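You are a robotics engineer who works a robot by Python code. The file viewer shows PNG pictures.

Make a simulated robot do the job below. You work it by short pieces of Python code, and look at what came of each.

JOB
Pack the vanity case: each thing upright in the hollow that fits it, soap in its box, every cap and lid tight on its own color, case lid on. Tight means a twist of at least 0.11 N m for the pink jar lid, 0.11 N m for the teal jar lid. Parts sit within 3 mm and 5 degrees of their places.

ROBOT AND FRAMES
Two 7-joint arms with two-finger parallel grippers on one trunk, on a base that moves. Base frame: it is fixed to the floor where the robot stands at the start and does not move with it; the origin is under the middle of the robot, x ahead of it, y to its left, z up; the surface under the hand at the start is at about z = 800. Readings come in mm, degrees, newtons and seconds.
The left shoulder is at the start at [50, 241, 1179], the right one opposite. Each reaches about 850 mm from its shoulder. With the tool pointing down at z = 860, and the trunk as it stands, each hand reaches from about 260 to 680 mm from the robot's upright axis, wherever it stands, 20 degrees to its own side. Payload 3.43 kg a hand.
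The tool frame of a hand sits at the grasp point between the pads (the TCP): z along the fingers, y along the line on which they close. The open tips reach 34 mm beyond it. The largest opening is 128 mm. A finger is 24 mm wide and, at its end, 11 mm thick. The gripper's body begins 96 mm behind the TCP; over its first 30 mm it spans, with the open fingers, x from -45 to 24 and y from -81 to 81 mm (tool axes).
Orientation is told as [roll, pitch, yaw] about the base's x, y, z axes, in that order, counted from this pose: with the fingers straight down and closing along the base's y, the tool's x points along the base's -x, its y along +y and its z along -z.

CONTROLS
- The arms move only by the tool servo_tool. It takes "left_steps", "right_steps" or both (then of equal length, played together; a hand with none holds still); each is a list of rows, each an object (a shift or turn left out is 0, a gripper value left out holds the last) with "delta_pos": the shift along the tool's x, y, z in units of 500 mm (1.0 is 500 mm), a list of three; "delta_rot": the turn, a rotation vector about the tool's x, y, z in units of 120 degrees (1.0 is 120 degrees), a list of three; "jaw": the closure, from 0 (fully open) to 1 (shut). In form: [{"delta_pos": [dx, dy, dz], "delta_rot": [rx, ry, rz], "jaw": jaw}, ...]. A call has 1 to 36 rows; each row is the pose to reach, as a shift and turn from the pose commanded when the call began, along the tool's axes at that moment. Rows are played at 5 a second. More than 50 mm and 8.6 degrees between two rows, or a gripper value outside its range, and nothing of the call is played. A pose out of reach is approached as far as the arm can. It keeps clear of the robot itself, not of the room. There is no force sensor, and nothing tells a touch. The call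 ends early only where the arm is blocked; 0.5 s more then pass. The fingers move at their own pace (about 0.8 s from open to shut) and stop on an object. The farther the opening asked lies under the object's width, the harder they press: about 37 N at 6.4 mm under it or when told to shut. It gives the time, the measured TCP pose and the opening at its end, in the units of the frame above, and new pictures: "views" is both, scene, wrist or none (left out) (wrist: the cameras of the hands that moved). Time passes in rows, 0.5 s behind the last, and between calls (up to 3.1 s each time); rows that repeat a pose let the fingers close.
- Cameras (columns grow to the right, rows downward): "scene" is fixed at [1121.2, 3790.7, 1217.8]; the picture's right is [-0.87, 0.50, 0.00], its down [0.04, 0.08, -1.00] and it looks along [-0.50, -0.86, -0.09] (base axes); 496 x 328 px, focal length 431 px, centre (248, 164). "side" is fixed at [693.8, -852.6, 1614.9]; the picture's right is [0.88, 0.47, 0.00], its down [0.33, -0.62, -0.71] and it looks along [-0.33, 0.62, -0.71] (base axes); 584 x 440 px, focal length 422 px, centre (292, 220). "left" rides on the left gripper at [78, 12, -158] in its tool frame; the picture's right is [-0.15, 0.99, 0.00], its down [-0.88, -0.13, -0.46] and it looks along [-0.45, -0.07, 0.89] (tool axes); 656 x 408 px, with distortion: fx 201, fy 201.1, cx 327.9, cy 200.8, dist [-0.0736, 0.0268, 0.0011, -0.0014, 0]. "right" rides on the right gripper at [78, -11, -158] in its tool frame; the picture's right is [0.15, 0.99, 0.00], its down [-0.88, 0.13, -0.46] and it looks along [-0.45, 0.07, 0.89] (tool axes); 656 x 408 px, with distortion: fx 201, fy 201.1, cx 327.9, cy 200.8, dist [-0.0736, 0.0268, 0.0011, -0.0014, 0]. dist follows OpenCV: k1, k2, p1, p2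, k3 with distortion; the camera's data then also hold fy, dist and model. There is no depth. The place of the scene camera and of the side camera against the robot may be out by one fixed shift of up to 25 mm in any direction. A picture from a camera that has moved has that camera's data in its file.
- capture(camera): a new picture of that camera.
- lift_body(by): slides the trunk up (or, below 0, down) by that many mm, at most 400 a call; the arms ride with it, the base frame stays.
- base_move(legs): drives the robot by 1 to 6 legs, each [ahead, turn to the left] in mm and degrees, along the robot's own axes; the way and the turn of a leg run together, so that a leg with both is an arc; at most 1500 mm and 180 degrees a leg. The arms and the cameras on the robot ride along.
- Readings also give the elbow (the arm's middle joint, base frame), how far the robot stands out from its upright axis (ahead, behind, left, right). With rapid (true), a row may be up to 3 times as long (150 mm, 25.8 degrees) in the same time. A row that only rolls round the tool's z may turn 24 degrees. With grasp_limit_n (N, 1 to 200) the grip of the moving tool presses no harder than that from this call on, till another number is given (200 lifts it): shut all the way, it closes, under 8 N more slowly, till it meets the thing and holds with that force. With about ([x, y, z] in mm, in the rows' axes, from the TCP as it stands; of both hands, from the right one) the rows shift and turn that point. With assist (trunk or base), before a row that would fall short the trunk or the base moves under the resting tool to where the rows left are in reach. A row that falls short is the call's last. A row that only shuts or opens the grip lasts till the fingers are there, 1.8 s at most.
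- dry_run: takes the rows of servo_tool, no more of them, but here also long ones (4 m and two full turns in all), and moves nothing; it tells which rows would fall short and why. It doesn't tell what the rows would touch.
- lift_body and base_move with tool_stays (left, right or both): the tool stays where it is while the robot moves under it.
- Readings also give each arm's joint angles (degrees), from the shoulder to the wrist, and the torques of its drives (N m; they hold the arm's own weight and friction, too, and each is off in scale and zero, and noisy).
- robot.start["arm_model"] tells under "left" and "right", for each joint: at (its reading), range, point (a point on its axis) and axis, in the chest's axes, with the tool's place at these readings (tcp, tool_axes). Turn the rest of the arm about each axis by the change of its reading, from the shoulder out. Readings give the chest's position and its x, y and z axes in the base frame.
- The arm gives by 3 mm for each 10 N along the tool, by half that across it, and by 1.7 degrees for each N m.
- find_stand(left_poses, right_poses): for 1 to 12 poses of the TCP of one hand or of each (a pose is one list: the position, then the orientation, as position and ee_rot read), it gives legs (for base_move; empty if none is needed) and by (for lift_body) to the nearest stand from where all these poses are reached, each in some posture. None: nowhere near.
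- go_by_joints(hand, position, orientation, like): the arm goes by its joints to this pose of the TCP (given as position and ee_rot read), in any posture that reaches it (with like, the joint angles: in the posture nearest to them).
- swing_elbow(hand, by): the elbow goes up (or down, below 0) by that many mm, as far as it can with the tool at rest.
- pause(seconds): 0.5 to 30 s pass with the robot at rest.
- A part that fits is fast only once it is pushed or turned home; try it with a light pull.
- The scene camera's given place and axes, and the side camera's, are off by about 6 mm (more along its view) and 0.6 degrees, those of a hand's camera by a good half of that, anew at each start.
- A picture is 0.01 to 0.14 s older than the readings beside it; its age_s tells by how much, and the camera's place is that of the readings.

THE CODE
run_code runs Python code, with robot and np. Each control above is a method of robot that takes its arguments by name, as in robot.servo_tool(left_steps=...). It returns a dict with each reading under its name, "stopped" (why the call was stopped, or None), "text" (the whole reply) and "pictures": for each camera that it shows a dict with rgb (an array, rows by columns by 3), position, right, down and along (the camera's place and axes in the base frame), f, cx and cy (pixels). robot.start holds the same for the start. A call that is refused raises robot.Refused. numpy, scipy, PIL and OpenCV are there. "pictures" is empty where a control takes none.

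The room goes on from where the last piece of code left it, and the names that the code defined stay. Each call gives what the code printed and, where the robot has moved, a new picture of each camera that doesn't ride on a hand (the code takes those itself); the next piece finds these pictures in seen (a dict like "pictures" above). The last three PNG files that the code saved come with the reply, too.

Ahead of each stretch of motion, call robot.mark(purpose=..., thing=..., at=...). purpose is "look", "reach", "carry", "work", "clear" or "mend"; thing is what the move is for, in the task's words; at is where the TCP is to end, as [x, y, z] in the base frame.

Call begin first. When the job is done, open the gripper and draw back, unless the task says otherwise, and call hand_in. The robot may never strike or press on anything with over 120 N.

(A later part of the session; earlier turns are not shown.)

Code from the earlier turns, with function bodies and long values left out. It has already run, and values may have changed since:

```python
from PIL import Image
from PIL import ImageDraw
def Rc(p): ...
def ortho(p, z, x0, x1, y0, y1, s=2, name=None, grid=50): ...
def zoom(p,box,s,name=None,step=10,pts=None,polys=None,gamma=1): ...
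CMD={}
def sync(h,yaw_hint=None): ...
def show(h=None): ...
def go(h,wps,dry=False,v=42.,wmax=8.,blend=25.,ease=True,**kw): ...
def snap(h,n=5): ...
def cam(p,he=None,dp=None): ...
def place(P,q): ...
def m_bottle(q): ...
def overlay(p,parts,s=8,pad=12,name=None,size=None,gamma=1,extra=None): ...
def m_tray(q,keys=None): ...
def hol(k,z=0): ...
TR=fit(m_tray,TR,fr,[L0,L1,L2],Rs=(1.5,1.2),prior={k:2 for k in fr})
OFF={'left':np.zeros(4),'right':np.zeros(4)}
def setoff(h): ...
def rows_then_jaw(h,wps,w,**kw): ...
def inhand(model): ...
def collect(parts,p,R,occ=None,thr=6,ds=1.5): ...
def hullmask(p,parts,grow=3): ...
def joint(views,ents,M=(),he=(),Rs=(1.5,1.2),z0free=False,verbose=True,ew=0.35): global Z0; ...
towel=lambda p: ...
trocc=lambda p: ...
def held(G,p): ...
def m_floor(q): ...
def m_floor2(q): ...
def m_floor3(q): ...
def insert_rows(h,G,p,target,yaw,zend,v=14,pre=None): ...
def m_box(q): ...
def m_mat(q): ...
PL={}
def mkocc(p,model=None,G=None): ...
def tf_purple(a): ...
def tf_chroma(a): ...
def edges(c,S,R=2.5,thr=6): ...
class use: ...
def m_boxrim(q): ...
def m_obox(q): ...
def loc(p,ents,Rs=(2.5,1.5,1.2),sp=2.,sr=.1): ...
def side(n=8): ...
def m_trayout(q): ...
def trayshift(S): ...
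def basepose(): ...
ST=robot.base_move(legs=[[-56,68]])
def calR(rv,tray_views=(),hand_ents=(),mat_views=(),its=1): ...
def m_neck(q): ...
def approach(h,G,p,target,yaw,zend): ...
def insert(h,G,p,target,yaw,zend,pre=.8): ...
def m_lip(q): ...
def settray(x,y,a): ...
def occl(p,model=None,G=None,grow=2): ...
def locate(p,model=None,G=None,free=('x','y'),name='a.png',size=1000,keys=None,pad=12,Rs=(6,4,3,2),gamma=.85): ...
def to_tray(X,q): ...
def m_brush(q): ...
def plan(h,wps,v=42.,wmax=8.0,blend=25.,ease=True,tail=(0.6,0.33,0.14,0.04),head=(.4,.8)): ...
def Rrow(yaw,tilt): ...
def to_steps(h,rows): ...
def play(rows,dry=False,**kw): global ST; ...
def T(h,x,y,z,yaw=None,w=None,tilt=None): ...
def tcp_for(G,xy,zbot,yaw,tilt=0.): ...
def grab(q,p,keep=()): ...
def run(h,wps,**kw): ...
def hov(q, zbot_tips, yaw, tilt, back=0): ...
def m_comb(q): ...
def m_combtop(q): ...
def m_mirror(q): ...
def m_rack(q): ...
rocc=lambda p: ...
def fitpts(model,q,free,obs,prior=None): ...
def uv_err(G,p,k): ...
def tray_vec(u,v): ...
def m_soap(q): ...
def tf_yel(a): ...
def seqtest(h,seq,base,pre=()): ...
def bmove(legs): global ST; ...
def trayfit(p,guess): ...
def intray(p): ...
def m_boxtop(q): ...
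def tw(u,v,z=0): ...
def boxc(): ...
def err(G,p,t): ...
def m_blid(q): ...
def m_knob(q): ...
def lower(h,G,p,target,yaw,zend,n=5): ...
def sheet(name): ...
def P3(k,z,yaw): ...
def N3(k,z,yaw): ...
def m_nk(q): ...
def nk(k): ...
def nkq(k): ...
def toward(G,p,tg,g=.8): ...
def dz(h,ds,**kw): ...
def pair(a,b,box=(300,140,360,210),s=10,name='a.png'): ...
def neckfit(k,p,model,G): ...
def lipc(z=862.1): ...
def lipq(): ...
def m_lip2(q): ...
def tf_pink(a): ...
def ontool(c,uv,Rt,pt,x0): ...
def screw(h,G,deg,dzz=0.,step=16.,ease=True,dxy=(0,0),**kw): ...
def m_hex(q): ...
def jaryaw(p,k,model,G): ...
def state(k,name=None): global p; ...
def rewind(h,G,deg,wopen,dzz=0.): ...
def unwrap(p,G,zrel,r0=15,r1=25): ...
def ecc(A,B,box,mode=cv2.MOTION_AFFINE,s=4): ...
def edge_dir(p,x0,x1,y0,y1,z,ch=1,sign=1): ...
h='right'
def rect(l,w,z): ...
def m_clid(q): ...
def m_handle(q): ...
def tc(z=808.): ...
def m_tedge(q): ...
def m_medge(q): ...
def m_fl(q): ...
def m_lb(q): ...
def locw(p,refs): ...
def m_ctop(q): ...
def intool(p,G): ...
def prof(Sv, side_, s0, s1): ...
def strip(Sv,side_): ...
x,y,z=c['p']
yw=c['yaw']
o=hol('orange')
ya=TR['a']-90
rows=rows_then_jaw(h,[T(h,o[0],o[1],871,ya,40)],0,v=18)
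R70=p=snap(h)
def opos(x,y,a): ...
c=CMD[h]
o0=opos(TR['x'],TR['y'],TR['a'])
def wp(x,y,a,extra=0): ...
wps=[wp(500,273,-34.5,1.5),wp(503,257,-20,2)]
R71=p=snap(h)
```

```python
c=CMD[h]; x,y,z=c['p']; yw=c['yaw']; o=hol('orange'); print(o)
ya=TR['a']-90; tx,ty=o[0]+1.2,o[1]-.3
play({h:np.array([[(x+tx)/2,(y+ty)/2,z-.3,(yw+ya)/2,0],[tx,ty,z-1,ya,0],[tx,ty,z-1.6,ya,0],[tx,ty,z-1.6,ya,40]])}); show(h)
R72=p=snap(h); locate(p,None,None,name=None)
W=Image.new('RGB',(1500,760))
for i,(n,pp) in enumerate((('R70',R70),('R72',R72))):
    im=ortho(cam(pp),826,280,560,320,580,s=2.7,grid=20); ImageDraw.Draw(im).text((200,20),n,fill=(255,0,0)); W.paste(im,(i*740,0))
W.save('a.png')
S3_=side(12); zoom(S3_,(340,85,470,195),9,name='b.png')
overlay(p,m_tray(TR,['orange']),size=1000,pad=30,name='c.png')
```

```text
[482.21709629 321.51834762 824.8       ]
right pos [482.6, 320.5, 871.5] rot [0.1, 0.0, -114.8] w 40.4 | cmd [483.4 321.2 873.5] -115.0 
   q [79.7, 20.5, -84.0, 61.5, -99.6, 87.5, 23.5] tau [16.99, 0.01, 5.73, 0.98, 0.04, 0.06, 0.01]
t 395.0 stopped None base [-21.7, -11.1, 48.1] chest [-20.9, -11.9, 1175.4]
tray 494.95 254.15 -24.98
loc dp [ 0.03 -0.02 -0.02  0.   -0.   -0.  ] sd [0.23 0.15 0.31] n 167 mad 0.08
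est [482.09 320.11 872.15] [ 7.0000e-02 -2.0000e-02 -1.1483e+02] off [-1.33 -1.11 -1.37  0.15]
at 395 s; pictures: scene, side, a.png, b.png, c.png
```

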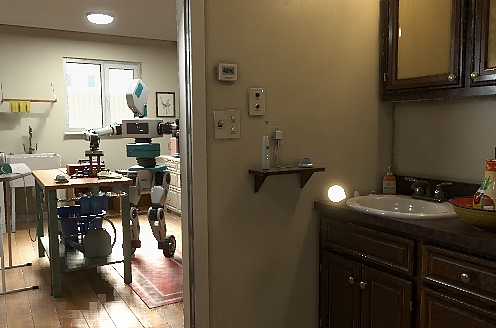

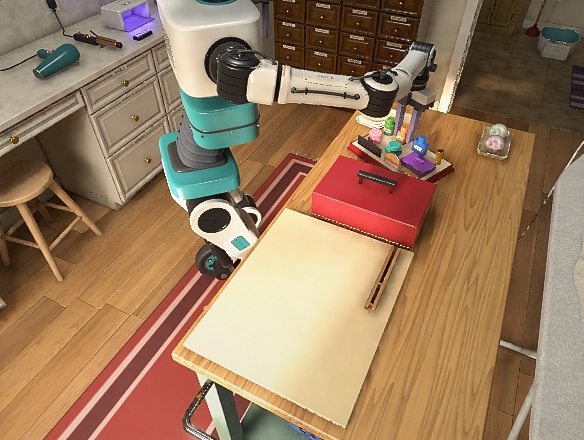

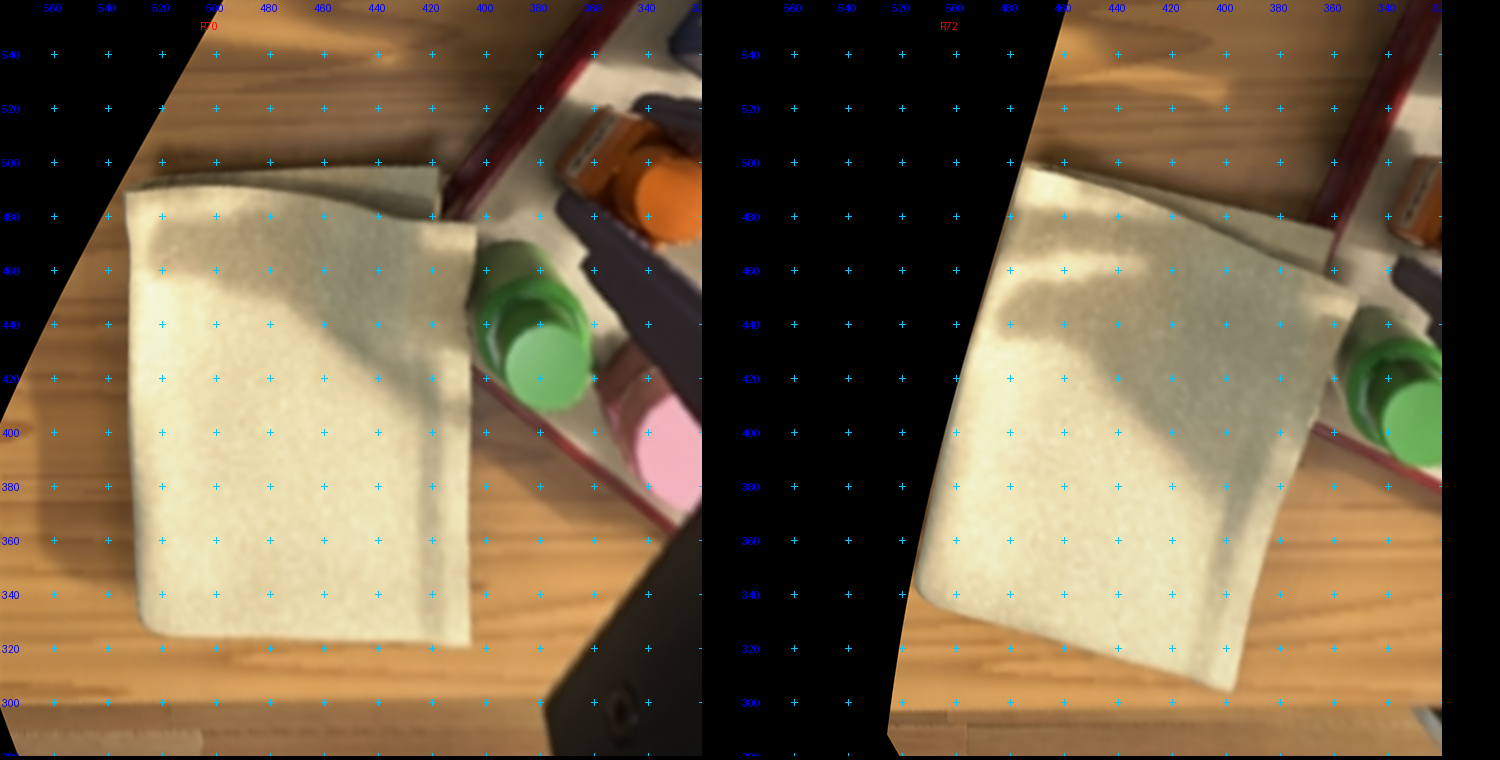

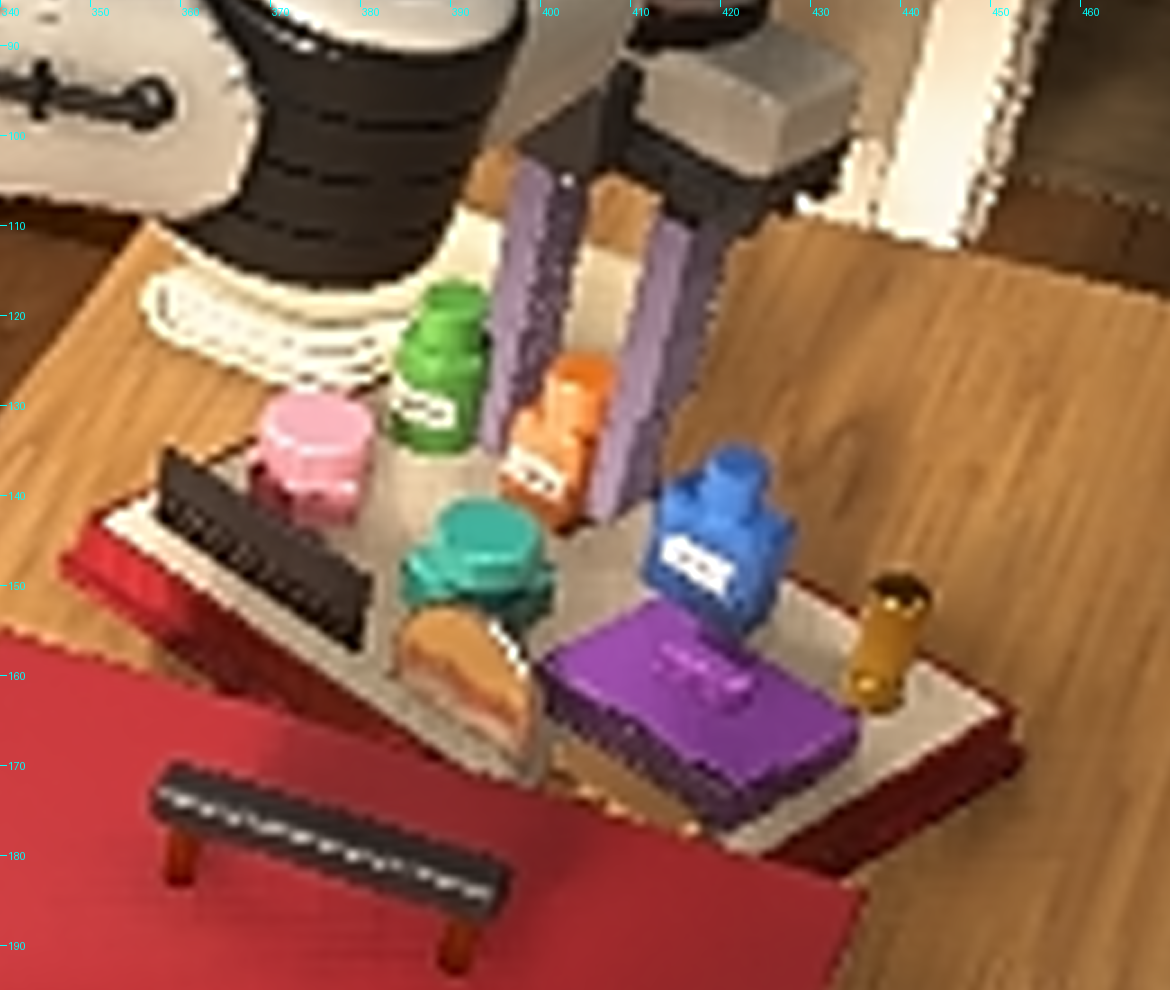

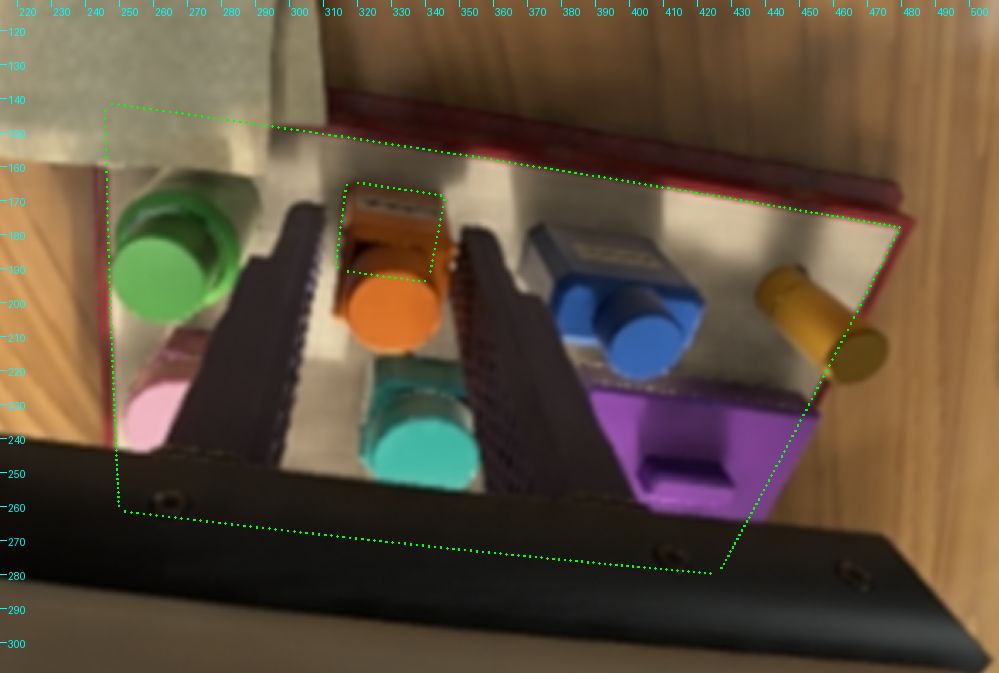

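```python
c=CMD[h]; x,y,z=c['p']; yw=c['yaw']
a0=tw(-152,34,905); a1=tw(-152,34,845); a2=tw(-152,95,845); print(a0,a2)
print(seqtest(h,[(x,y,935,yw),(*a0,yw),(*a1,yw),(*a2,yw+8)],tuple(basepose())))
robot.mark(purpose='mend',thing='towel',at=list(a1))
ok=run(h,[(x,y,945,yw,40),(a0[0]+1,a0[1],940,yw,8),(a0[0]+1,a0[1],895,yw,2)],blend=[22,25],v=34)
R73=p=snap(h); locate(p,None,None,name=None)
zoom(cam(p),(200,20,480,260),5,name='a.png',polys=[[tw(-163,46,811),tw(-141,46,811),tw(-141,22,811),tw(-163,22,811),tw(-163,46,811)],[tw(-139,-50,808),tw(-139,91.5,808),tw(0,91.5,808)]])
```

```text
[371.53047436 349.1570967  905.        ] [397.29047408 404.45106033 845.        ]
('every row is in reach', None)
10 rows: every row is in reach
right pos [373.0, 347.9, 894.5] rot [0.2, 0.0, -114.8] w 0.1 | cmd [372.5 349.2 895. ] -115.0 
   q [81.1, 13.3, -84.4, 71.7, -99.4, 90.7, 40.7] tau [15.95, -0.38, 6.17, 1.09, 0.04, 0.03, 0.04]
t 397.4 stopped None base [-21.7, -11.1, 48.1] chest [-20.9, -11.9, 1175.4]
tray 495.46 254.55 -24.94
loc dp [-0.14  0.11  0.25 -0.01 -0.01  0.  ] sd [0.33 0.27 0.52] n 139 mad 0.08
est [371.85 348.   895.07] [   0.19    0.   -114.79] off [-0.68 -1.16  0.07  0.18]
at 397 s; pictures: scene, side, a.png
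```

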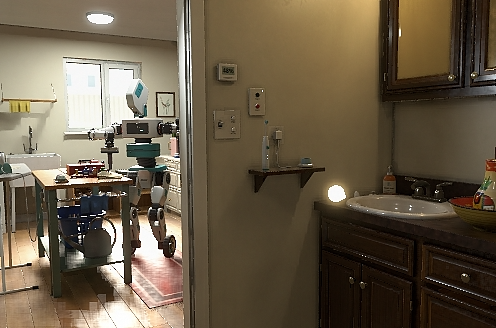

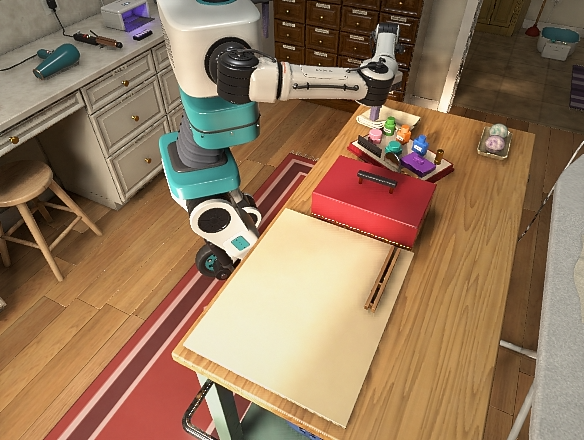

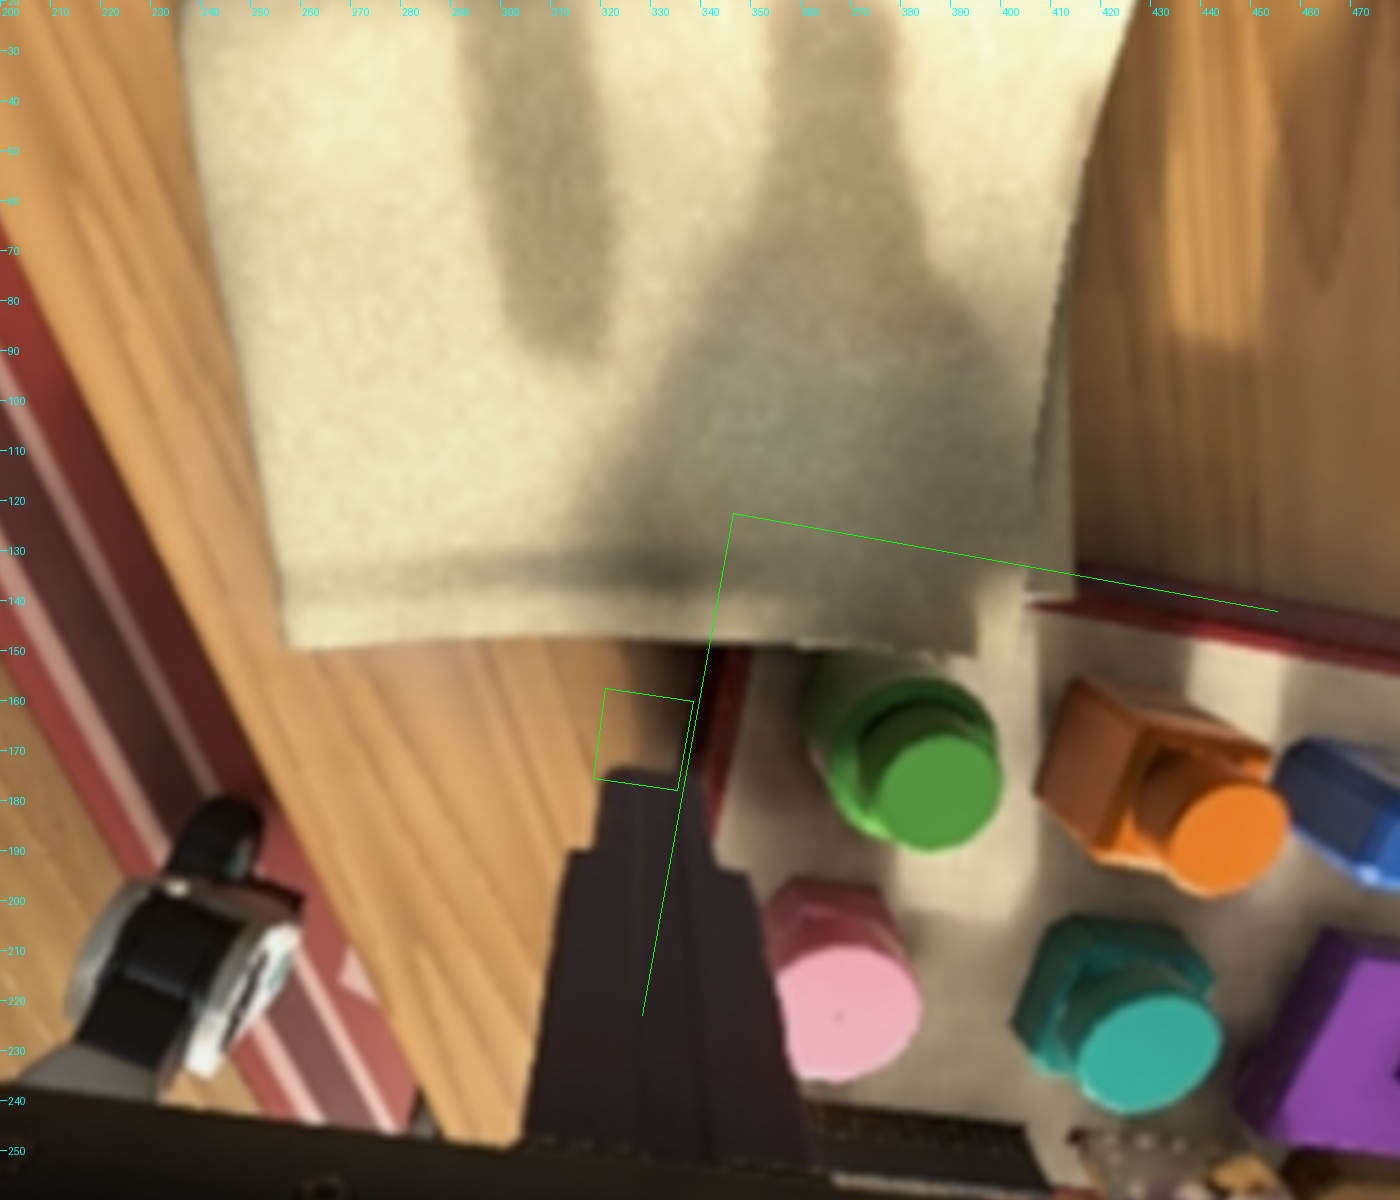

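```python
a1=tw(-152.5,34,845); a2=tw(-152.5,92,845)
robot.mark(purpose='mend',thing='towel',at=list(a2))
ok=run(h,[T(h,*a1,yw+.2,2),T(h,*a2,yw+3,2)],blend=6,v=14)
R74=p=snap(h); locate(p,None,None,name=None)
W=Image.new('RGB',(1500,900))
W.paste(ortho(cam(p),826,270,560,320,610,s=2.5,grid=20),(0,0))
S4_=side(12); W.paste(zoom(S4_,(340,85,440,175),7.5),(740,0)); W.save('b.png')
zoom(cam(p),(180,0,500,260),4.2,name='a.png',polys=[[tw(-139,-50,808),tw(-139,91.5,808),tw(0,91.5,808)]])
```

```text
12 rows: every row is in reach
right pos [397.0, 400.3, 844.9] rot [0.0, -0.1, -112.0] w 0.1 | cmd [396.6 403.4 844.9] -112.2 
   q [78.4, -0.2, -86.1, 42.6, -100.7, 84.3, 23.0] tau [17.84, -1.0, 4.61, 1.03, -0.12, -0.34, 0.03]
t 400.1 stopped None base [-21.6, -11.1, 48.1] chest [-20.8, -12.0, 1175.4]
tray 494.9 255.27 -25.0
loc dp [ 0.02  0.    0.02 -0.    0.    0.  ] sd [0.7  0.59 0.59] n 127 mad 0.06
est [395.78 400.99 844.6 ] [-5.0000e-02 -1.4000e-01 -1.1197e+02] off [-0.87 -2.44 -0.33  0.19]
at 400 s; pictures: scene, side, b.png, a.png
```

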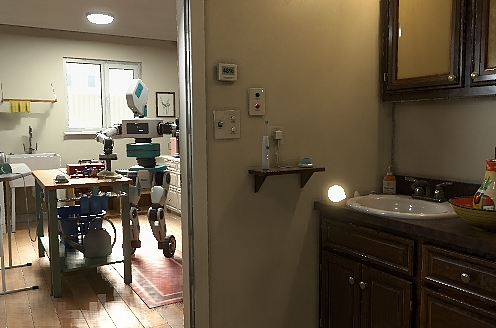

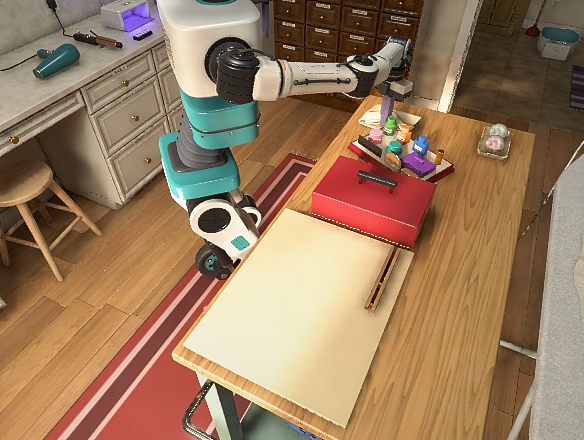

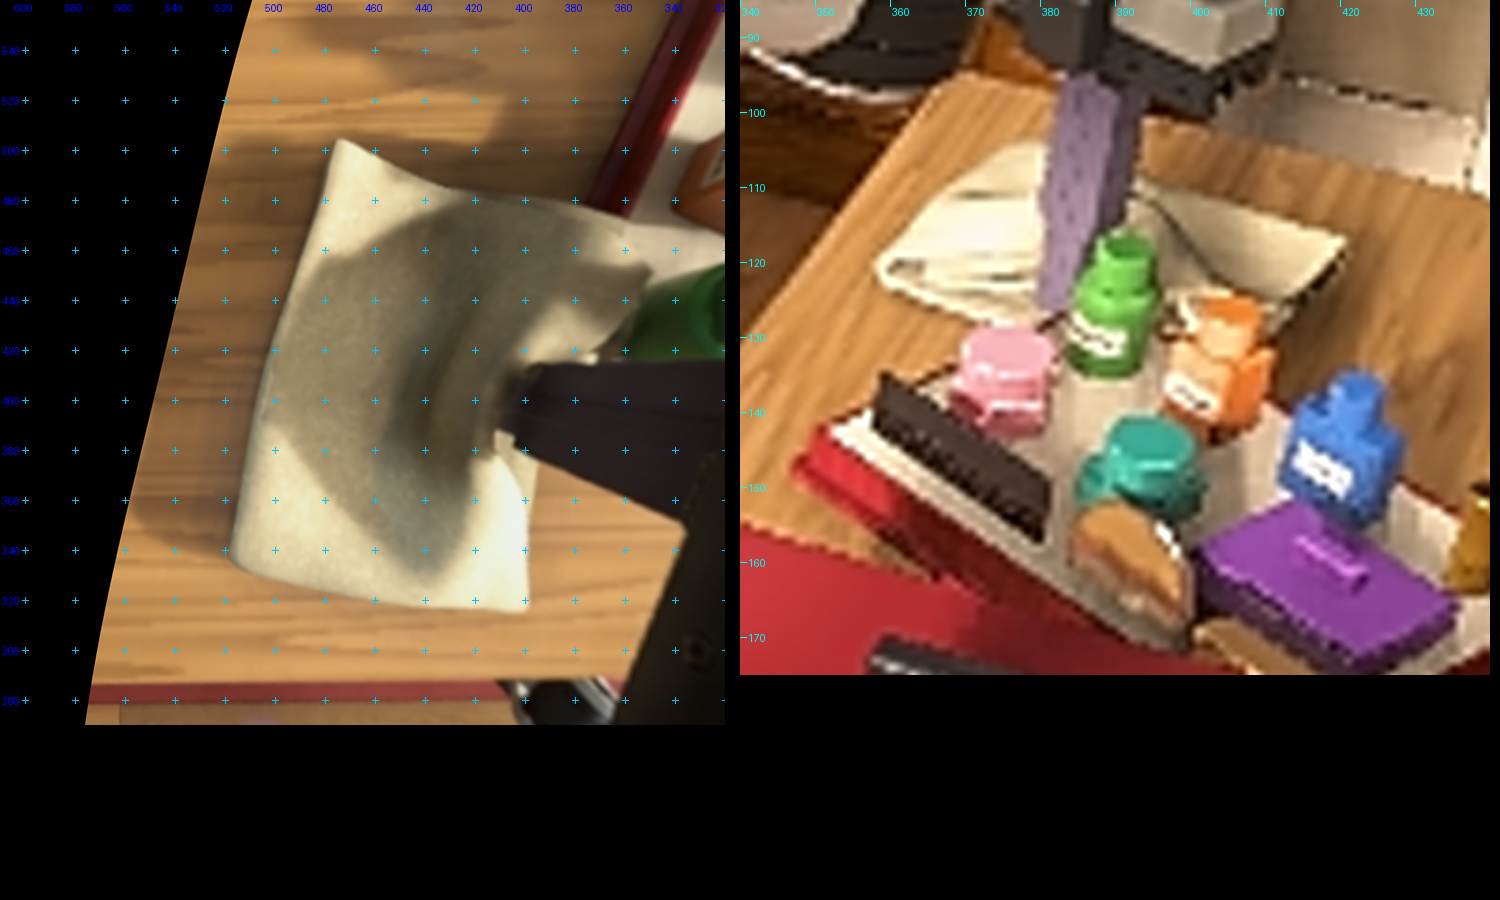

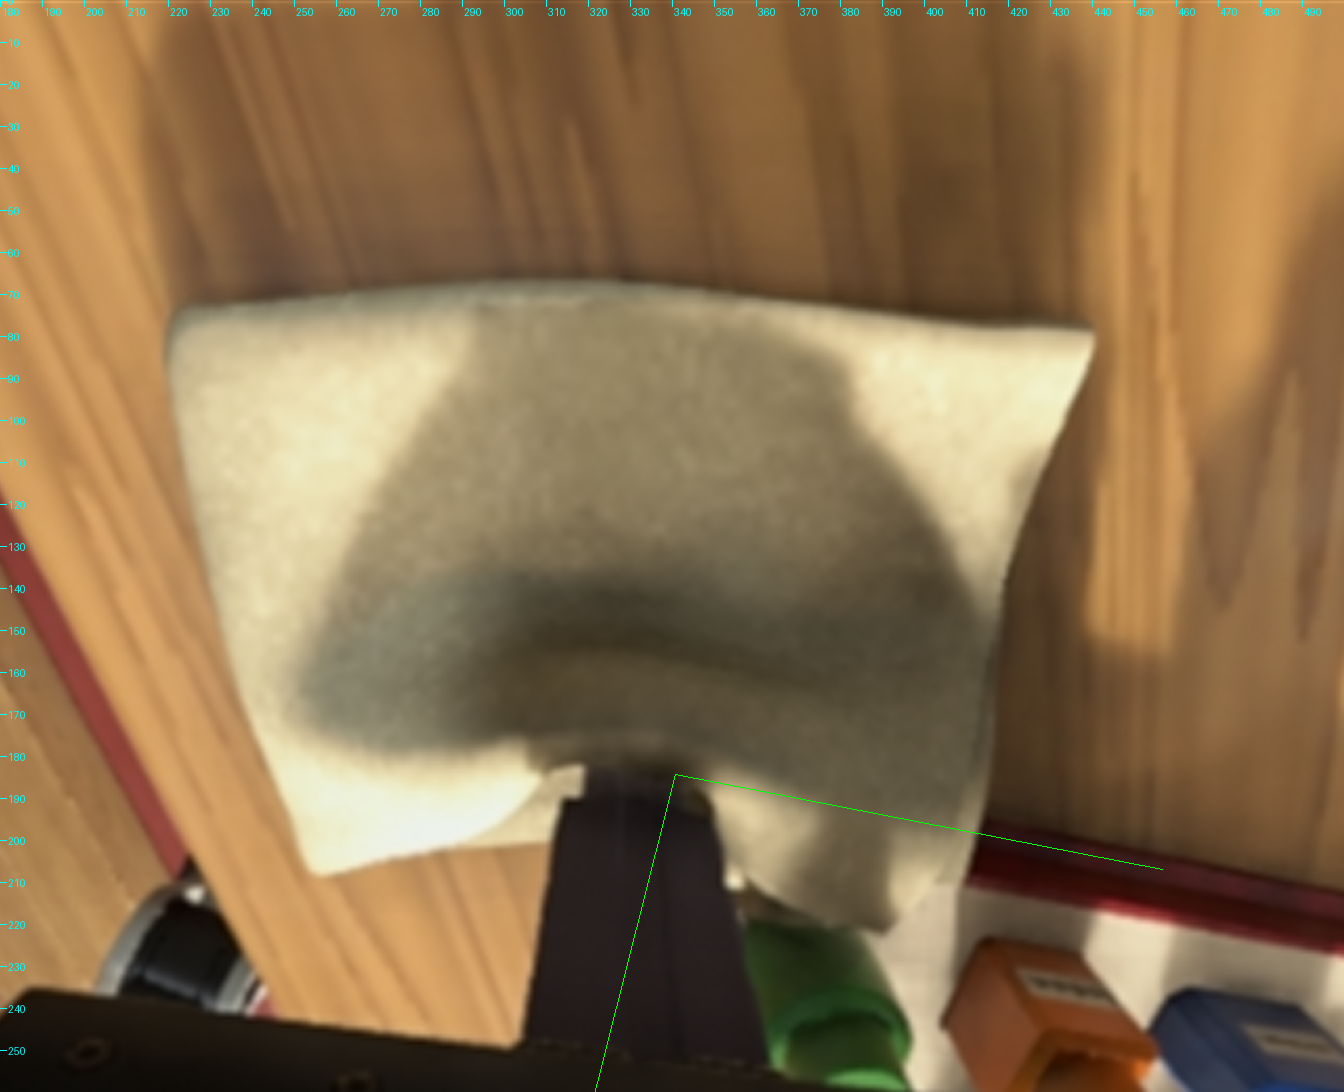

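```python
print({k:v for k,v in ST.items() if 'stand' in k or 'out' in k})
c=CMD[h]; yw=c['yaw']
b1=tw(-153,62,865); robot.mark(purpose='mend',thing='towel',at=[420,385,945])
ok=run(h,[(*b1,yw,2),(b1[0],b1[1],930,yw,20),(425,385,945,-113,70)],blend=[15,20],v=26)
R75=p=snap(h); locate(p,None,None,name=None)
W=Image.new('RGB',(1500,760))
W.paste(ortho(cam(p),826,270,560,320,610,s=2.5,grid=20),(0,0))
S5_=side(12); W.paste(zoom(S5_,(340,85,440,175),7.5),(740,0)); W.save('b.png')
zoom(cam(p),(180,0,500,260),4.2,name='a.png',polys=[[tw(-139,-50,808),tw(-139,91.5,808),tw(0,91.5,808)]])
```

```text
{"right joints allow a turn about the tool's z of": [150.0, -190.0], 'stands out': [678.0, 280.0, 610.0, 292.0]}
10 rows: every row is in reach
right pos [423.7, 384.6, 944.1] rot [-0.1, 0.0, -113.0] w 72.8 | cmd [425. 385. 945.] -113.0 
   q [87.2, 6.5, -82.5, 50.4, -96.6, 93.6, 24.5] tau [17.18, -0.6, 4.98, 0.4, 0.03, 0.04, -0.03]
t 402.8 stopped None base [-21.7, -11.1, 48.1] chest [-20.9, -11.9, 1175.4]
tray 495.01 256.57 -25.16
loc dp [-0.02  0.07  0.19 -0.   -0.01  0.  ] sd [0.3  0.28 0.56] n 143 mad 0.06
est [422.75 384.79 943.95] [-1.1000e-01 -4.0000e-02 -1.1296e+02] off [-2.25 -0.21 -1.05  0.04]
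at 403 s; pictures: scene, side, b.png, a.png
```

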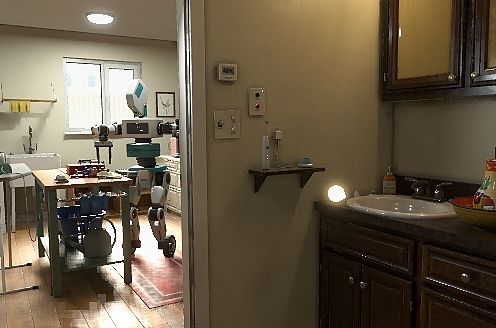

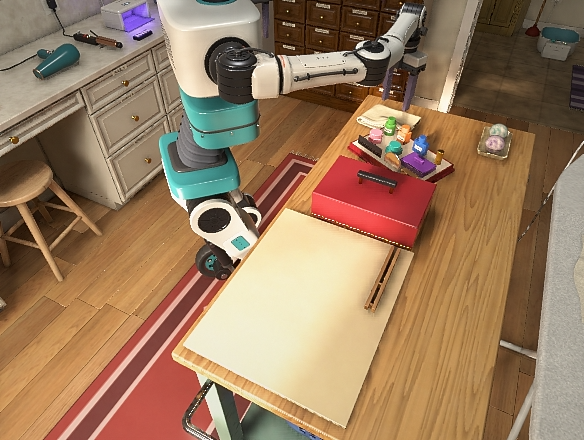

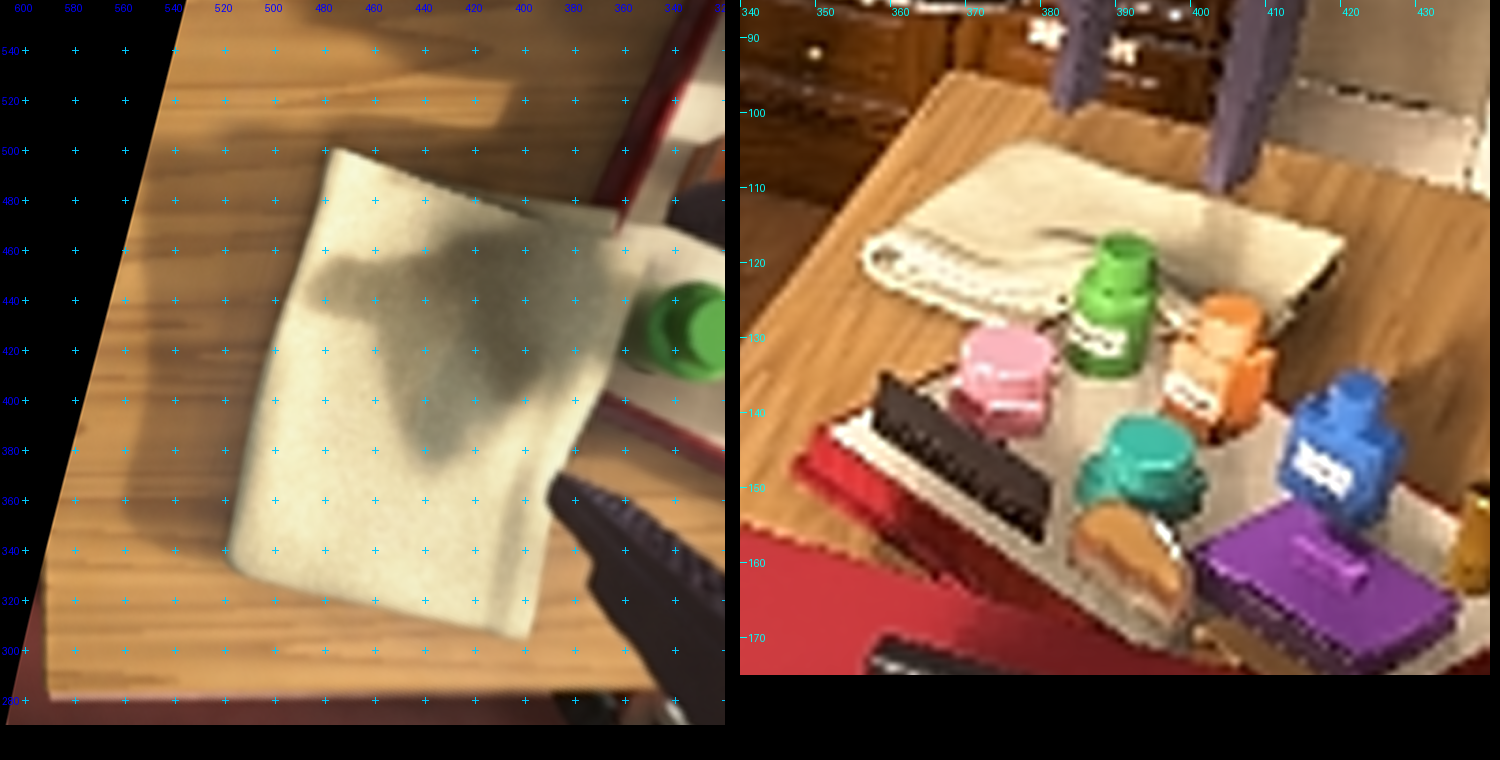

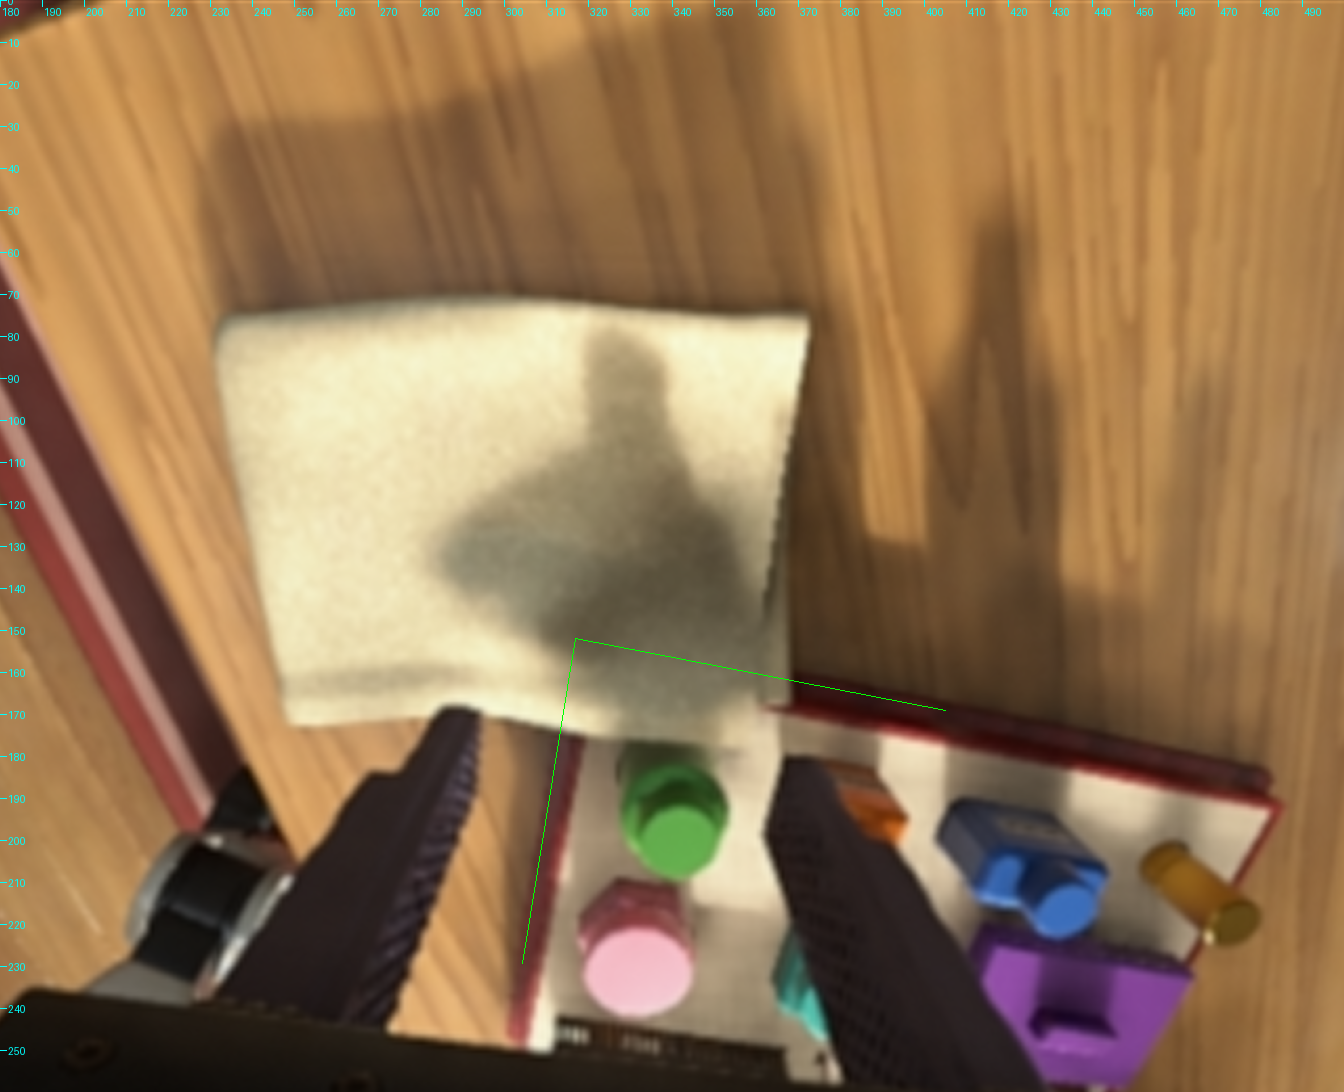

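```python
robot.mark(purpose='mend',thing='towel',at=[452,419,845])
y0=basepose()[2]; ST=robot.base_move(legs=[[0,20]],tool_stays='right'); print(ST['stopped'],basepose(),ST['text'][:300]); dy=basepose()[2]-y0
for hh,add in (('left',dy),('right',0)):
    w=CMD[hh]['w']; sync(hh,CMD[hh]['yaw']+add); CMD[hh]['tilt']=0.; CMD[hh]['w']=w; OFF[hh]=np.zeros(4)
show()
print(seqtest(h,[(452,419,900,-102),(452,419,844,-102),(452,419,880,-102),(472,480,880,-90),(472,480,844,-90),(472,480,960,-90),(500,200,990,-150),(500,-3,990,-180),(500,-3,924,-180),(500,-3,1022,-180),(495,255,1022,-205),(495,255,930,-205)],tuple(basepose())))
```

```text
None [-20.9        -12.          67.63575871] time: 406.5
left_position: [-321.8, 427.1, 1000.0]
left_ee_rot: [0.0, 0.3, 168.2]
left_gripper_width: 60.0
left_joint angles: [86.7, 100.6, -74.5, 124.0, -82.4, 99.6, -55.5]
left_joint torques: [3.59, 1.01, 5.72, -0.3, 0.13, -0.09, -0.13]
left_elbow: [-524.4, 207.9, 1179.7]
right_position: [426.2, 3
left pos [-321.8, 427.1, 1000.0] rot [0.0, 0.3, 168.2] w 60.0 | cmd [-321.8  427.1 1000. ] 168.2 
   q [86.7, 100.6, -74.5, 124.0, -82.4, 99.6, -55.5] tau [3.59, 1.01, 5.72, -0.3, 0.13, -0.09, -0.13]
right pos [426.2, 380.0, 943.4] rot [0.0, 0.1, -113.4] w 69.9 | cmd [426.2 380.  943.4] -113.4 
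   q [84.0, 42.9, -80.2, 83.2, -95.2, 95.2, 40.7] tau [14.32, 0.02, 6.56, 0.48, -0.01, 0.0, 0.08]
t 406.5 stopped None base [-19.2, -13.8, 67.6] chest [-20.9, -12.0, 1175.4]
('every row is in reach', None)
at 407 s; pictures: scene, side
```

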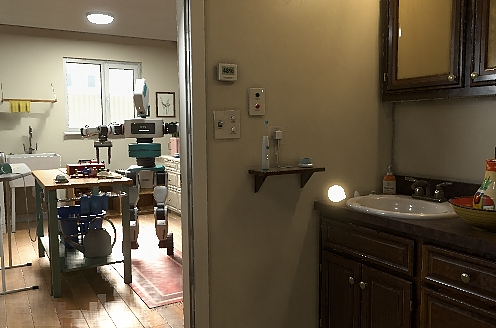

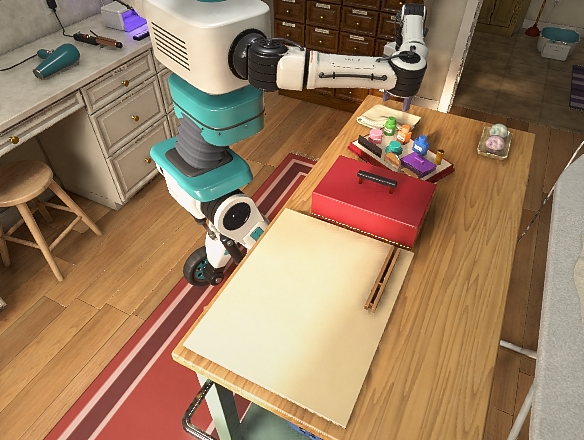

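```python
rows=rows_then_jaw(h,[(453,419,915,-102,78),(453,419,844,-102,78)],24,v=22,blend=20)
play({h:rows},grasp_limit_n=12); show(h)
R76=p=snap(h)
zoom(cam(p),(180,0,500,260),4,name='a.png',polys=[[tw(-139,-50,808),tw(-139,91.5,808),tw(0,91.5,808)]])
```

```text
right pos [448.7, 420.1, 845.9] rot [-0.5, -0.1, -101.7] w 25.3 | cmd [453. 419. 844.] -102.0 
   q [76.4, 34.5, -83.1, 64.2, -99.3, 84.3, 18.8] tau [14.1, 2.75, 3.63, -1.38, -1.27, 0.29, -0.06]
t 413.3 stopped None base [-19.2, -13.8, 67.6] chest [-19.7, -11.3, 1174.0]
at 413 s; pictures: scene, side, a.png
```

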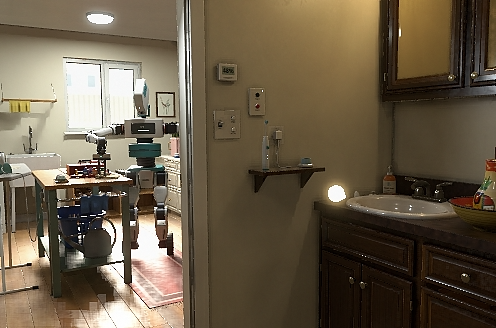

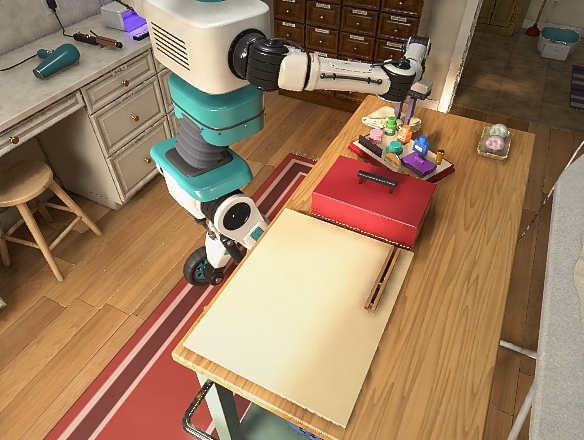

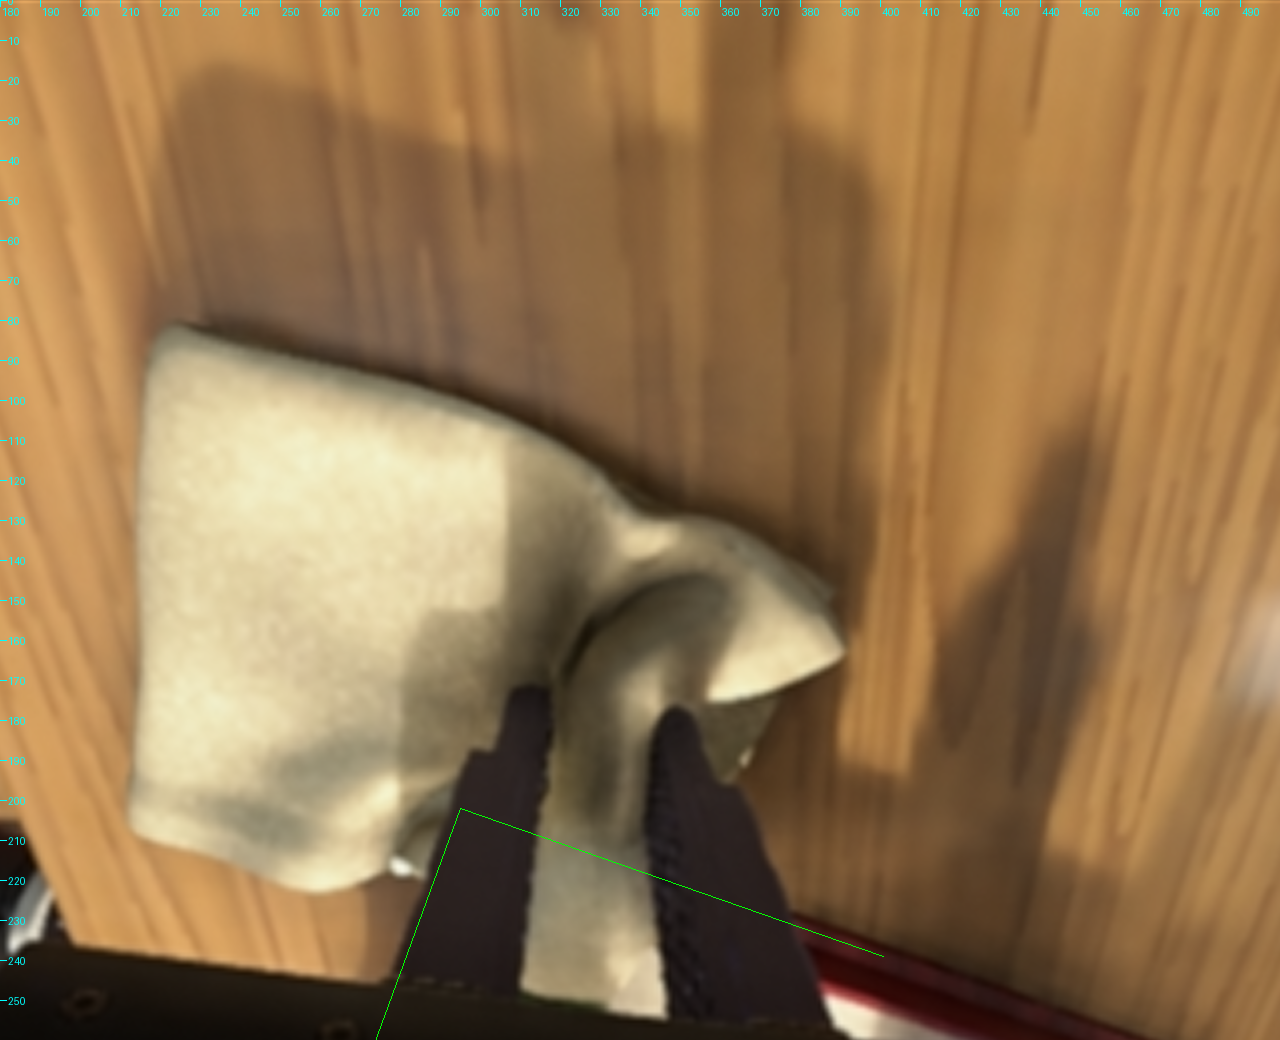

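```python
robot.mark(purpose='mend',thing='towel',at=[464,474,850])
ok=run(h,[(453,422,884,-102,24),(464,474,884,-92,24),(464,474,868,-92,24)],blend=[18,10],v=14)
R77=p=snap(h)
W=Image.new('RGB',(1500,760))
W.paste(ortho(cam(p),822,270,560,320,610,s=2.5,grid=20),(0,0))
S6_=side(12); W.paste(zoom(S6_,(340,85,440,175),7.5),(740,0)); W.save('b.png')
zoom(cam(p),(180,0,500,270),4,name='a.png',polys=[[tw(-139,-50,808),tw(-139,91.5,808),tw(0,91.5,808)]])
```

```text
11 rows: every row is in reach
right pos [464.0, 474.6, 868.1] rot [0.3, -0.1, -91.8] w 24.0 | cmd [464. 474. 868.] -92.0 
   q [80.7, 20.9, -82.9, 38.9, -98.7, 85.7, -2.7] tau [17.38, -0.42, 4.03, 0.6, 0.04, -0.05, 0.02]
t 415.9 stopped None base [-19.1, -13.8, 67.6] chest [-19.3, -11.4, 1174.8]
at 416 s; pictures: scene, side, b.png, a.png
```

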